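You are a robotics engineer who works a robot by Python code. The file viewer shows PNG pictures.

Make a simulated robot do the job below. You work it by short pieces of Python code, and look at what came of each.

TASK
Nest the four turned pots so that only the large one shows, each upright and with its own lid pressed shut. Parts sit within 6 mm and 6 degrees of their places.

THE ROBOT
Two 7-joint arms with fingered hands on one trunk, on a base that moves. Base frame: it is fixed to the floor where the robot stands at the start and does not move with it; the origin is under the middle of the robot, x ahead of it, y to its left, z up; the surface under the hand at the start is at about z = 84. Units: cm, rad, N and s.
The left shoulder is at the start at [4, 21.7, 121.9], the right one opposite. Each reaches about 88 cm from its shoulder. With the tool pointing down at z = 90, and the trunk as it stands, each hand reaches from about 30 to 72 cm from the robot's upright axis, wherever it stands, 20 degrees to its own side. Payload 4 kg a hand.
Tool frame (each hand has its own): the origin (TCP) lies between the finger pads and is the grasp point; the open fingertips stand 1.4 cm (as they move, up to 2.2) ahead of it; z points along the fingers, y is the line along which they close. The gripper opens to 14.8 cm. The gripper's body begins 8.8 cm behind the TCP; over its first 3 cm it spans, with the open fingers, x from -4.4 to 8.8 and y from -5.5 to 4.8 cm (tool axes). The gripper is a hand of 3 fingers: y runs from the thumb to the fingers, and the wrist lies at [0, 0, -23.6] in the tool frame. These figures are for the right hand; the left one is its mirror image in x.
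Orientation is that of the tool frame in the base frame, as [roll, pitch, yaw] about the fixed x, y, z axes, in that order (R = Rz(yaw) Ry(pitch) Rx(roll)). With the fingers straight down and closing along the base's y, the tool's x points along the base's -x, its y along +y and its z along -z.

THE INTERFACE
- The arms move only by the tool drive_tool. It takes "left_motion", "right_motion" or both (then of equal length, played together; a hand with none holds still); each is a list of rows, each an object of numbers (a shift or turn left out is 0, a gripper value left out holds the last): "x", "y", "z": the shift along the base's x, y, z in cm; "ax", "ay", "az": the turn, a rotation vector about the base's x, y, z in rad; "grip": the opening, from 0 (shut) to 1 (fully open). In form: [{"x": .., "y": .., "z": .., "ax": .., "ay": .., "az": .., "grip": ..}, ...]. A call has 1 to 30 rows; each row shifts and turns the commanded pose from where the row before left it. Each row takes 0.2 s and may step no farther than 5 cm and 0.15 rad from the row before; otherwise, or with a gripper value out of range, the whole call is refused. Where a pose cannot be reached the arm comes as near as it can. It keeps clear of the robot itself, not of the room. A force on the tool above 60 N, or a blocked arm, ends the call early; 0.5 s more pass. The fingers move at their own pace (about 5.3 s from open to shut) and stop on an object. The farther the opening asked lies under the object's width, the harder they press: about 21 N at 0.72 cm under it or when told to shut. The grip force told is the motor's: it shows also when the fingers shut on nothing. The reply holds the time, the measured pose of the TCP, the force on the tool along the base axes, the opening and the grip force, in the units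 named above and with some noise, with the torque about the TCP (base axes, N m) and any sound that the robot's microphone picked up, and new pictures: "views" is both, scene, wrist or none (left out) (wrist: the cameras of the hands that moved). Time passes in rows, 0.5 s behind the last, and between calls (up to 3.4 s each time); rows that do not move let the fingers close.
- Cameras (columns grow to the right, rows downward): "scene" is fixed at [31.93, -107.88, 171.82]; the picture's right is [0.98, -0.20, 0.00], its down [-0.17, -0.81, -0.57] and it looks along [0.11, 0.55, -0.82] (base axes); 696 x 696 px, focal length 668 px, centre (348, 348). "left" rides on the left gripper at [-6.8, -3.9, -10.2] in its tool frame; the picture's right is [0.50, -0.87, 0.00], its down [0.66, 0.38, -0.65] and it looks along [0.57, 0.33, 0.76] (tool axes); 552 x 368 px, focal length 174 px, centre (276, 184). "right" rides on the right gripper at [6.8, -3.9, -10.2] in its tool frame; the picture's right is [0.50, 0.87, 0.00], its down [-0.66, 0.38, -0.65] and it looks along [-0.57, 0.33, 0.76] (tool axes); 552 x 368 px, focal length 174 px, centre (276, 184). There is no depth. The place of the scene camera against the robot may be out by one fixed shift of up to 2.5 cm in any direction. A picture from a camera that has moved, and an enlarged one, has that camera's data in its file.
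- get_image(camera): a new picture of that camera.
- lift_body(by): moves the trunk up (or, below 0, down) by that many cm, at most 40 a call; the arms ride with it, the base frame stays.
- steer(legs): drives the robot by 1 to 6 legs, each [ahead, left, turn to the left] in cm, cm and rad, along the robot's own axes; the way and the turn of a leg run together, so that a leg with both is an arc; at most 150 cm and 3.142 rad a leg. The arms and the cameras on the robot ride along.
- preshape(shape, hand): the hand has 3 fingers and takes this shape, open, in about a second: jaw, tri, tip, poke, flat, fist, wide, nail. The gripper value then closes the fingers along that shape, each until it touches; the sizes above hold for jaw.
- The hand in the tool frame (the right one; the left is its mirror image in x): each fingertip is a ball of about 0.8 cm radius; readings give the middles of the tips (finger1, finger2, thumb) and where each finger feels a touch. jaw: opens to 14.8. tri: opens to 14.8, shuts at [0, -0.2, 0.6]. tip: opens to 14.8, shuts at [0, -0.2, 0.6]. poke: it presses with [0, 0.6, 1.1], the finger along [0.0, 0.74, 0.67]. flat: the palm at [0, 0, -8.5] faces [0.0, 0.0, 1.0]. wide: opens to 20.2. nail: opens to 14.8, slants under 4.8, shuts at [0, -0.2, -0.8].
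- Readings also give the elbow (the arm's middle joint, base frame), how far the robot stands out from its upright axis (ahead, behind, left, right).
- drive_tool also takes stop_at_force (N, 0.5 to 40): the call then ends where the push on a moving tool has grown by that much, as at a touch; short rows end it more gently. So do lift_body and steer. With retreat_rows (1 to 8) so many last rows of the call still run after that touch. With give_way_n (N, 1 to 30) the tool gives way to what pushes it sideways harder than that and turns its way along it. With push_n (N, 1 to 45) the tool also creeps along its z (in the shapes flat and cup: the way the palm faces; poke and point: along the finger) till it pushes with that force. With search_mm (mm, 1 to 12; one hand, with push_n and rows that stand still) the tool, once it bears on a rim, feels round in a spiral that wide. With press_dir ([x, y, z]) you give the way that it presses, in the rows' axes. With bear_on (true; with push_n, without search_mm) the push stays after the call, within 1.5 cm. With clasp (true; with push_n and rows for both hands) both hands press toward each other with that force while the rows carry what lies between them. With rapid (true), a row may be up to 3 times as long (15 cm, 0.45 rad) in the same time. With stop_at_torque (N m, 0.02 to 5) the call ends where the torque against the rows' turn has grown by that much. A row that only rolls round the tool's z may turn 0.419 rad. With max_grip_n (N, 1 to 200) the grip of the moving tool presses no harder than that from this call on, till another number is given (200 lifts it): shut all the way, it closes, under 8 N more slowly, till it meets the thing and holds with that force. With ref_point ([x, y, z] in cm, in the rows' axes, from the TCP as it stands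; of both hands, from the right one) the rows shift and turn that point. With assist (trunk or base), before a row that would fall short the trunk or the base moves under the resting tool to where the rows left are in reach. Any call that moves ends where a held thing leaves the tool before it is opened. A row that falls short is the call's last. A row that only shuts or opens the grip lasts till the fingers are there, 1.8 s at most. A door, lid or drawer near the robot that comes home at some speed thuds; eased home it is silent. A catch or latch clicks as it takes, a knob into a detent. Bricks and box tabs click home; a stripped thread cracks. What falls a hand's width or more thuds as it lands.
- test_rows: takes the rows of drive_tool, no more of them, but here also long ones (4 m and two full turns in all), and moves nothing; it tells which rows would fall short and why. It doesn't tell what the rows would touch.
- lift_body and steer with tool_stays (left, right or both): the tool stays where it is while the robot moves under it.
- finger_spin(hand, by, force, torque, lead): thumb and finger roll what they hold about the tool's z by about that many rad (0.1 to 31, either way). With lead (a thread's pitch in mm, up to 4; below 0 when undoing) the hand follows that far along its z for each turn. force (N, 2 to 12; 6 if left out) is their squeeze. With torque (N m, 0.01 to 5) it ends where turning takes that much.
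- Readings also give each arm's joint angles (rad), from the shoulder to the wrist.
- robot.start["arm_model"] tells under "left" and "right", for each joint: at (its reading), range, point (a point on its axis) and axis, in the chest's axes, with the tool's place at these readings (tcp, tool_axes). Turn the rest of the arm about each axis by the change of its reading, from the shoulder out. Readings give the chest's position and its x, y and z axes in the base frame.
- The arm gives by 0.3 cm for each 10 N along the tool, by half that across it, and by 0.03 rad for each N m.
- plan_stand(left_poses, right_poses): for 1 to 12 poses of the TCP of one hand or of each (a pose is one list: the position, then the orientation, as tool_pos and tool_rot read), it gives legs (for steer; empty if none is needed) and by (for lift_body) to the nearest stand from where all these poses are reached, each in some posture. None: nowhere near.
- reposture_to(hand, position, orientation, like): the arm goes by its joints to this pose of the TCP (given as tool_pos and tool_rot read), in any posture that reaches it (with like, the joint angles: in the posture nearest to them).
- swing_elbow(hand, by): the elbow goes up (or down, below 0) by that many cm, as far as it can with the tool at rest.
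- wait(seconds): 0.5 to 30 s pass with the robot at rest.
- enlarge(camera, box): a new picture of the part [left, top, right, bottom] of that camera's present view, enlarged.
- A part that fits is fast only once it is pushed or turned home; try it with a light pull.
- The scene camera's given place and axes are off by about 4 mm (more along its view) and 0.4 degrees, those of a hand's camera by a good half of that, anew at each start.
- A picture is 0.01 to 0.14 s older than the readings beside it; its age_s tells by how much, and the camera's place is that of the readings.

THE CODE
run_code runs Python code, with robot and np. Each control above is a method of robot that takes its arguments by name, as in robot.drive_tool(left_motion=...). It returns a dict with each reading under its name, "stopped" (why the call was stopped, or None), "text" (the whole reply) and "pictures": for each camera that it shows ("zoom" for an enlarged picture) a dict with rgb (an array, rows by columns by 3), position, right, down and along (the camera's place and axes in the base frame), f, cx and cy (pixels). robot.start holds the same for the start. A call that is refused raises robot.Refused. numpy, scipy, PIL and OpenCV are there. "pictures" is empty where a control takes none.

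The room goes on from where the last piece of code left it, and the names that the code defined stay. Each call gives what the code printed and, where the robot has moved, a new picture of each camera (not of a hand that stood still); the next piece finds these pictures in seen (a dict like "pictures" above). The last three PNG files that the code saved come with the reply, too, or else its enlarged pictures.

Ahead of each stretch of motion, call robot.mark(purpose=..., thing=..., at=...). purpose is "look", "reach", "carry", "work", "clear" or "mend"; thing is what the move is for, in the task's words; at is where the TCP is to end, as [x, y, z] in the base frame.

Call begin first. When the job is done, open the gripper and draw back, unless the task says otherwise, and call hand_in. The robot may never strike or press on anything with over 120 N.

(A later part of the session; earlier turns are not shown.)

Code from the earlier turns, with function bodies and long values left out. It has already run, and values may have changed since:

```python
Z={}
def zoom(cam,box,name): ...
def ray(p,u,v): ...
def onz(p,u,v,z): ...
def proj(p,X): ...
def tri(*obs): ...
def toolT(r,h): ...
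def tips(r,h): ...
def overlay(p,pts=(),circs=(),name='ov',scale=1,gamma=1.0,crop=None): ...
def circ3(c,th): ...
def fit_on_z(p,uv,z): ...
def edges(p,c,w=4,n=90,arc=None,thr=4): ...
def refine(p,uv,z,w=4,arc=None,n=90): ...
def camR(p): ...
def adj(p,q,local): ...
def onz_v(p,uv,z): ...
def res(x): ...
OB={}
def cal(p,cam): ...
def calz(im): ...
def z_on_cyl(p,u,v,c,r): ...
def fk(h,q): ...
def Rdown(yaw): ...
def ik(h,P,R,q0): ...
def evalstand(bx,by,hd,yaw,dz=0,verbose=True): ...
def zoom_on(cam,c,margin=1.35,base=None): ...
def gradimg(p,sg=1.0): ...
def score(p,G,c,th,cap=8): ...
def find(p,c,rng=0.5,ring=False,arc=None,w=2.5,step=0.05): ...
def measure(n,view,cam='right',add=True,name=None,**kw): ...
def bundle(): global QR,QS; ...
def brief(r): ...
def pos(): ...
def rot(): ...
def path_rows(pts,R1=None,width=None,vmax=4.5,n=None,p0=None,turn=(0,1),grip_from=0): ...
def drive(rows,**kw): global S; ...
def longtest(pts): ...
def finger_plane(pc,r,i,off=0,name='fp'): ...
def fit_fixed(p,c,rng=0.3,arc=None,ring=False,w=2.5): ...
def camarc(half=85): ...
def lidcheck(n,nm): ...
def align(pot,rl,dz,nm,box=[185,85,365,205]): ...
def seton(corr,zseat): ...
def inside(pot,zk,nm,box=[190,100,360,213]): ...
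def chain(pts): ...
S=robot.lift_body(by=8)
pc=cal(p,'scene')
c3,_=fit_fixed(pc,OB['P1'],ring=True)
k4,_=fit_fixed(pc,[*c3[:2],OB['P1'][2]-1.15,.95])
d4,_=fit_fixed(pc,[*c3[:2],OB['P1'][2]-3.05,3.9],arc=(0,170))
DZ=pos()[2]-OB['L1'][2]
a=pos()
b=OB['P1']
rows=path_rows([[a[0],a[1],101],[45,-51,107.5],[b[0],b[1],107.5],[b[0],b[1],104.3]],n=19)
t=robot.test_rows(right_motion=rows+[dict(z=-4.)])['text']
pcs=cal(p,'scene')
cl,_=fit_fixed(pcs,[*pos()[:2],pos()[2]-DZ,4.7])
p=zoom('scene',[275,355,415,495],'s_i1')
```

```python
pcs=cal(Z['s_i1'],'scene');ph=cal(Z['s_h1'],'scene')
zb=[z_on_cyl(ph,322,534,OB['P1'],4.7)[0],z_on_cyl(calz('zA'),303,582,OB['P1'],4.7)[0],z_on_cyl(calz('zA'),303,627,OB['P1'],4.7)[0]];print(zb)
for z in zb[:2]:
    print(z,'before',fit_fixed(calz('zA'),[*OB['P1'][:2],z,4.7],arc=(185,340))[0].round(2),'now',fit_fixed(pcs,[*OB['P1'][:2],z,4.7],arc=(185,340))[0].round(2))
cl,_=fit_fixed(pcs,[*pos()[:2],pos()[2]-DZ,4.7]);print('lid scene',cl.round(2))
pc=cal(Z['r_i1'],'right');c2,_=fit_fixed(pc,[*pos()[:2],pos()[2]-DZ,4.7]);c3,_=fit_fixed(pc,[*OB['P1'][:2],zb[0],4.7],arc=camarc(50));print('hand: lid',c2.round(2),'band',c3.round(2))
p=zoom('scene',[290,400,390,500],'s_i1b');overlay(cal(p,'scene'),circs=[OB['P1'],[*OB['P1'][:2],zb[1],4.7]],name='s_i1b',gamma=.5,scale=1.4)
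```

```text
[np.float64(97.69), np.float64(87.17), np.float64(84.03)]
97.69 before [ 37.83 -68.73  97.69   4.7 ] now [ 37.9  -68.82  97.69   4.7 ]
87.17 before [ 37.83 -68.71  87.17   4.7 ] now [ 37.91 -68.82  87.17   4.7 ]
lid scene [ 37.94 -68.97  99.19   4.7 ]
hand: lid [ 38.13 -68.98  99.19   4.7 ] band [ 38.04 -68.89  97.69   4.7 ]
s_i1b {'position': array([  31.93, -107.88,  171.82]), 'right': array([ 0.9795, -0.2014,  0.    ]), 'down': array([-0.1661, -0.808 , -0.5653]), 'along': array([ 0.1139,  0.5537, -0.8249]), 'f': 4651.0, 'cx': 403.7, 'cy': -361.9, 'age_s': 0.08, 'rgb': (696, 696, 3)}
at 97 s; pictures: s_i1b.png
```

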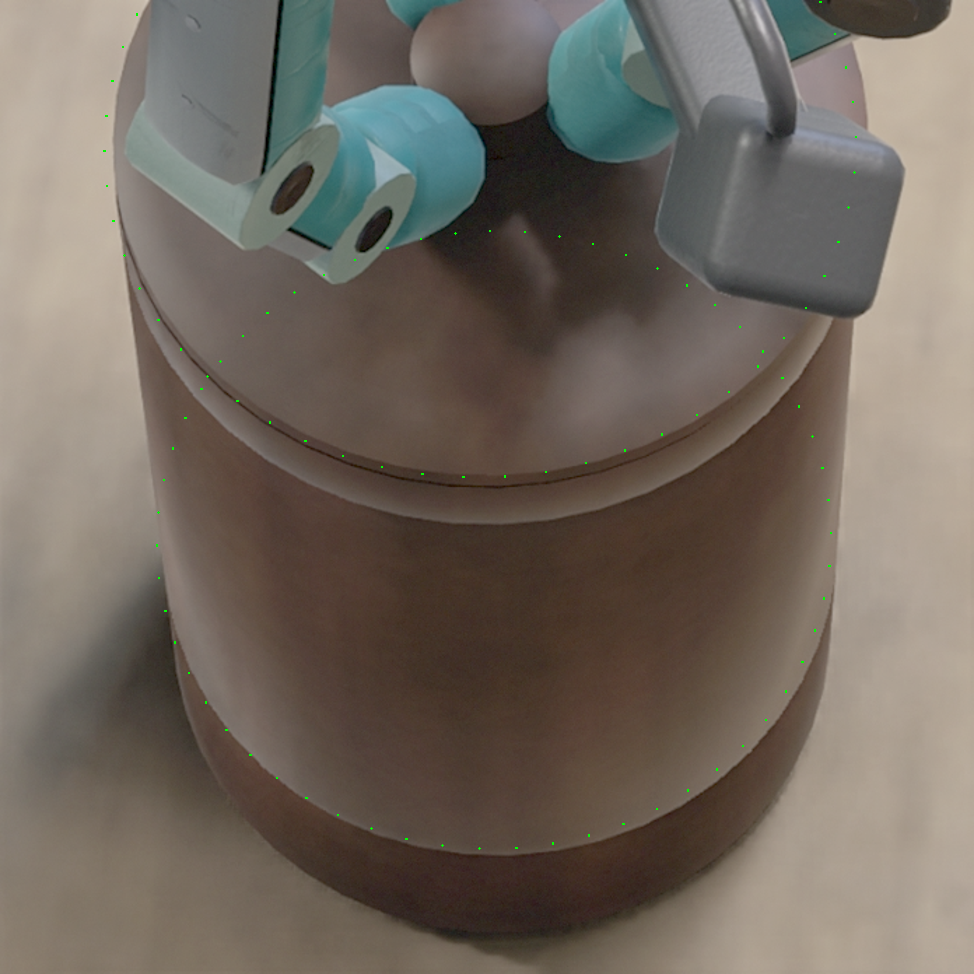

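```python
robot.mark(purpose='work',thing='lid of the large pot',at=[37.9,-68.9,100.8])
drive([dict(x=-.05,y=.12)]+[dict(z=0.)]*5,push_n=15)
p=zoom('right',[180,80,370,207],'r_j1');overlay(p,name='r_j1',scale=1.5,gamma=.5)
p=zoom('scene',[290,400,390,500],'s_j1');overlay(p,name='s_j1',gamma=.5)
```

```text
t: 98.7; stopped: None; tool_pos: [37.91, -68.79, 100.86]; tool_rot: [-3.13, -0.003, -1.944]; wrist_force: [0.2, 0.4, 13.9]; mean force: [0.03, -0.9, 12.1]; wrist_torque: [-0.06, -0.01, -0.01]; grip_width: 1.35; gripper_force: 21.1; fingertips: [[1.23, 0.78, 0.64], [-1.25, 0.79, 0.46], [0.02, -1.3, 0.43]]; touch: [[0.88, 0.62, 0.66], [-0.83, 0.63, 0.55], [0.05, -0.79, 0.48]]; joint angles: [1.508, 2.225, -1.443, 2.377, -2.133, 1.944, 0.353]; elbow: [13.18, -82.03, 123.61]; right joints allow a turn about the tool's z of: [3.142, -3.491]; heard: snap
r_j1 {'position': array([ 39.12, -76.55, 111.18]), 'right': array([-0.9886, -0.1506, -0.0064]), 'down': array([-0.1189,  0.7528,  0.6475]), 'along': array([-0.0928,  0.6409, -0.762 ]), 'f': 504.3, 'cx': 278.9, 'cy': 301.4, 'age_s': 0.022, 'rgb': (368, 552, 3)}
s_j1 {'position': array([  31.93, -107.88,  171.82]), 'right': array([ 0.9795, -0.2014,  0.    ]), 'down': array([-0.1661, -0.808 , -0.5653]), 'along': array([ 0.1139,  0.5537, -0.8249]), 'f': 4651.0, 'cx': 403.7, 'cy': -361.9, 'age_s': 0.109, 'rgb': (696, 696, 3)}
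at 99 s; pictures: scene, r_j1.png, s_j1.png
```

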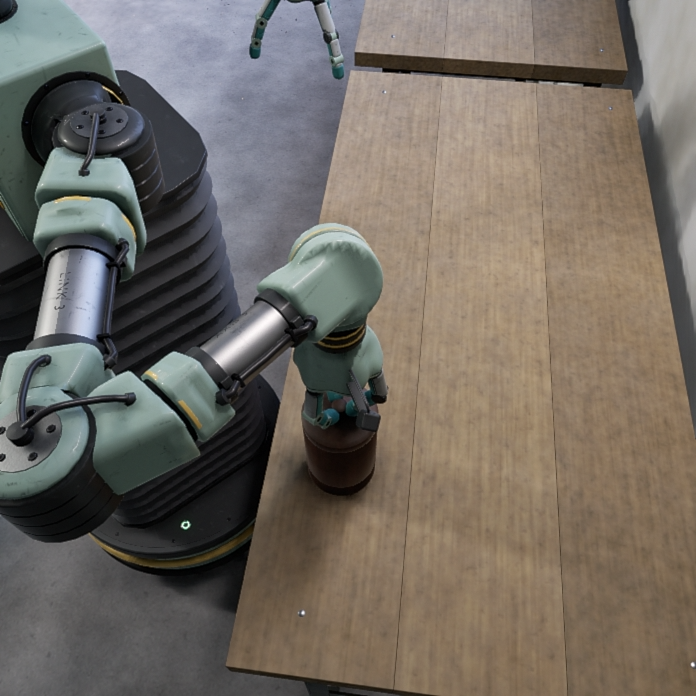

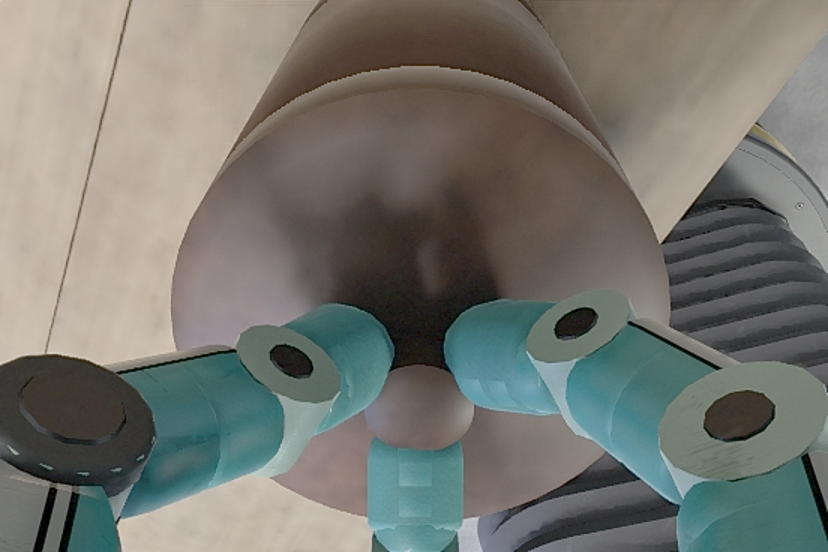

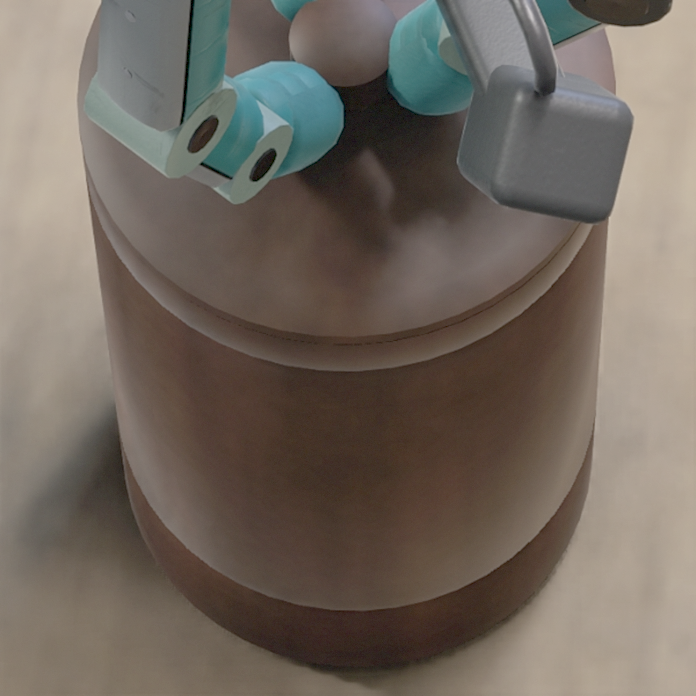

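```python
drive([dict(z=.3),dict(z=.22),dict(z=.15),dict(z=0.),dict(z=0.),dict(z=0.)])
p=zoom('scene',[290,400,390,500],'s_k1');overlay(p,name='s_k1',gamma=.5)
```

```text
t: 100.3; stopped: None; tool_pos: [37.93, -68.92, 101.07]; tool_rot: [-3.137, -0.003, -1.942]; wrist_force: [-0.1, -0.3, -4.9]; mean force: [0.35, -0.06, -3.21]; wrist_torque: [-0.04, 0.01, -0.02]; grip_width: 1.27; gripper_force: 20.9; fingertips: [[1.23, 0.78, 0.64], [-1.28, 0.83, 0.5], [0.02, -1.3, 0.43]]; touch: [[0.84, 0.58, 0.65], [-0.78, 0.57, 0.52], [0.01, -0.8, 0.53]]; joint angles: [1.503, 2.227, -1.431, 2.381, -2.124, 1.95, 0.351]; elbow: [12.96, -82.42, 124.03]; right joints allow a turn about the tool's z of: [3.142, -3.491]
s_k1 {'position': array([  31.93, -107.88,  171.82]), 'right': array([ 0.9795, -0.2014,  0.    ]), 'down': array([-0.1661, -0.808 , -0.5653]), 'along': array([ 0.1139,  0.5537, -0.8249]), 'f': 4651.0, 'cx': 403.7, 'cy': -361.9, 'age_s': 0.078, 'rgb': (696, 696, 3)}
at 100 s; pictures: scene, s_k1.png
```

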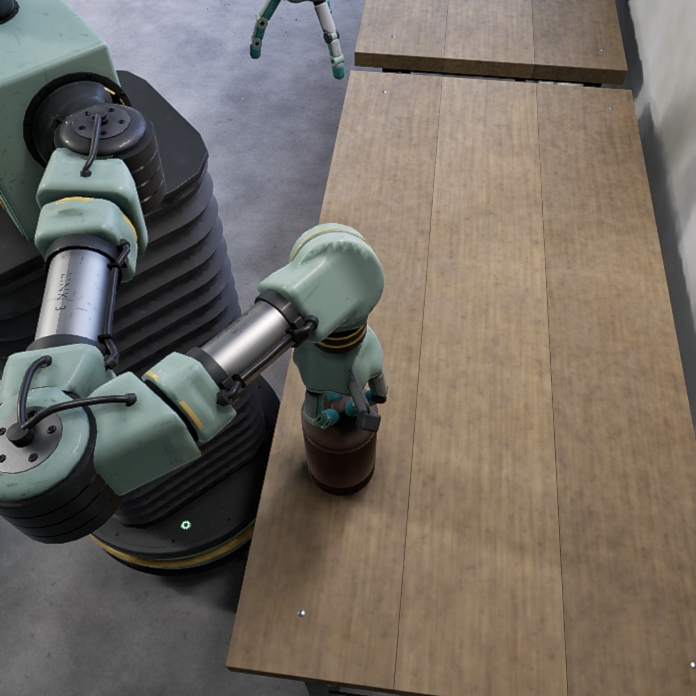

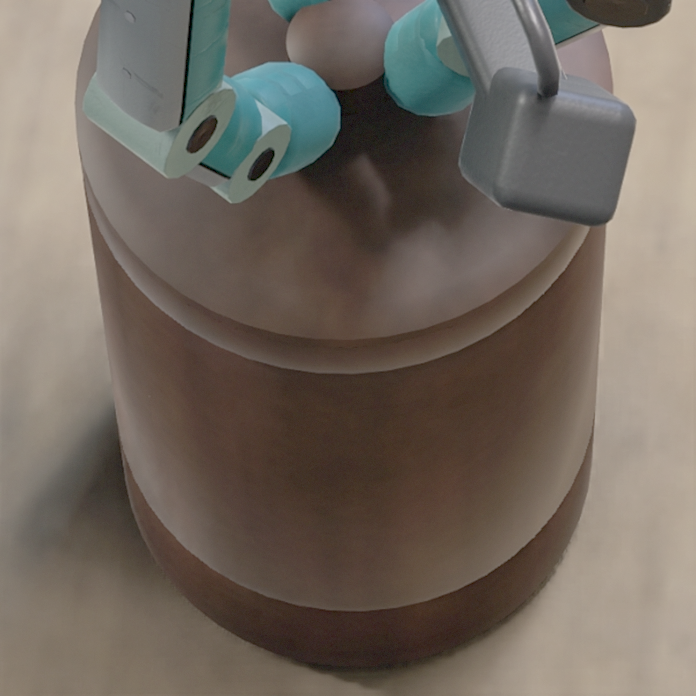

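```python
robot.mark(purpose='clear',thing='large pot, shut',at=[41.,-63.,119.])
drive([dict(z=-.15),dict(grip=3.2/14.8)])
a=pos()
rows=path_rows([[a[0],a[1],113],[41,-63,119]],width=14.8,n=9)
drive(rows)
p=zoom('scene',[275,360,415,500],'s_end');pcs=cal(p,'scene')
cl,_=fit_fixed(pcs,[37.9,-68.8,98.92,4.7]);k,_=fit_fixed(pcs,[37.9,-68.8,100.8,.95]);cb,_=fit_fixed(pcs,[37.9,-68.8,87.17,4.7],arc=(185,340));print(cl.round(2),k.round(2),cb.round(2))
overlay(p,name='s_end',gamma=.6)
```

```text
t: 101.6; stopped: None; tool_pos: [37.96, -68.9, 101.01]; tool_rot: [-3.137, -0.003, -1.942]; wrist_force: [0.5, 0.2, 0.4]; wrist_torque: [0.0, -0.05, 0.02]; grip_width: 3.18; gripper_force: 0.1; fingertips: [[2.07, 1.13, 0.65], [-1.93, 1.16, 0.63], [-0.01, -2.4, 0.62]]; joint angles: [1.504, 2.227, -1.435, 2.381, -2.124, 1.946, 0.353]; elbow: [13.1, -82.0, 123.75]; right joints allow a turn about the tool's z of: [3.142, -3.491]
t: 103.9; stopped: None; tool_pos: [40.89, -62.92, 118.96]; tool_rot: [-3.135, -0.003, -1.944]; wrist_force: [-0.5, -0.9, -0.4]; wrist_torque: [-0.02, 0.02, -0.02]; grip_width: 14.7; gripper_force: 0.1; fingertips: [[7.03, 4.03, 0.55], [-7.06, 4.05, 0.65], [0.02, -8.15, 0.56]]; joint angles: [1.033, 2.012, -0.433, 2.204, -1.962, 2.48, 0.284]; elbow: [22.18, -80.83, 131.65]; right joints allow a turn about the tool's z of: [2.967, -3.316]
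s_end {'position': array([  31.93, -107.88,  171.82]), 'right': array([ 0.9795, -0.2014,  0.    ]), 'down': array([-0.1661, -0.808 , -0.5653]), 'along': array([ 0.1139,  0.5537, -0.8249]), 'f': 3322.1, 'cx': 362.9, 'cy': -59.7, 'age_s': 0.084, 'rgb': (696, 696, 3)}
[ 37.9  -68.8   98.92   4.7 ] [ 37.9  -68.79 100.8    0.95] [ 37.89 -68.81  87.17   4.7 ]
at 104 s; pictures: scene, right, s_end.png
```

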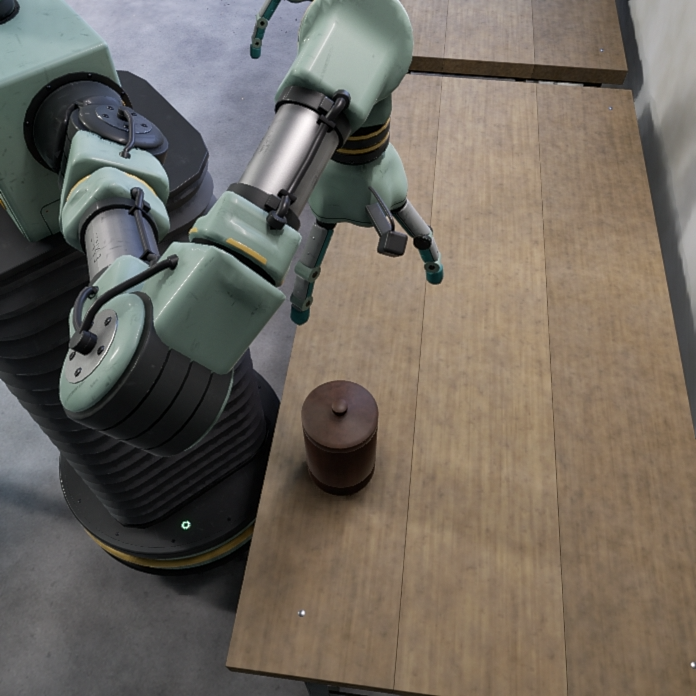

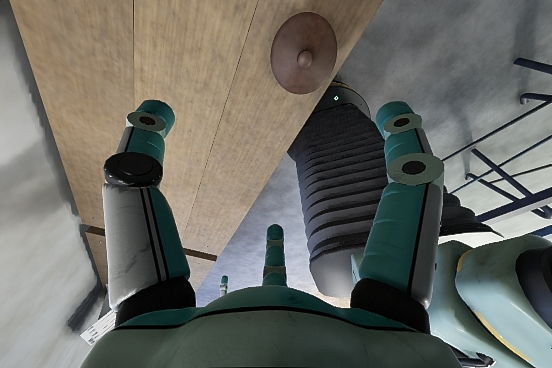

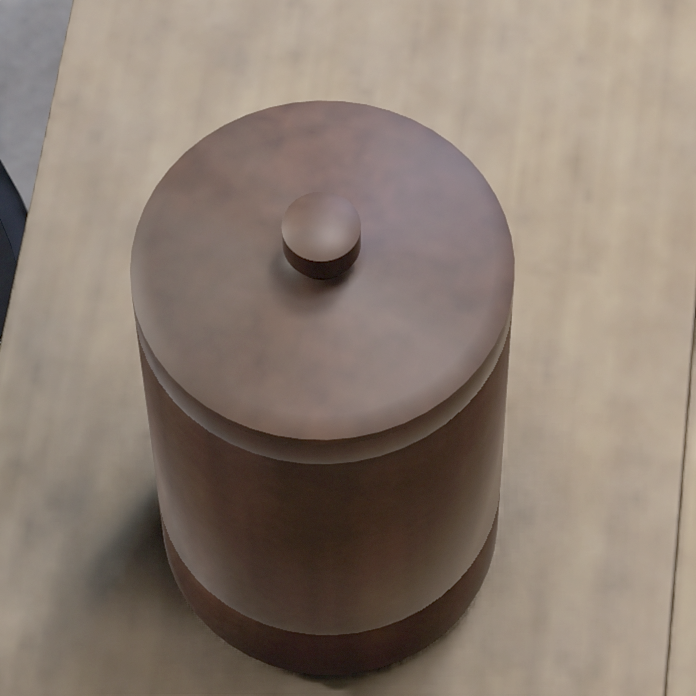

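Request:
hand_in()

```text
Handed in.
```

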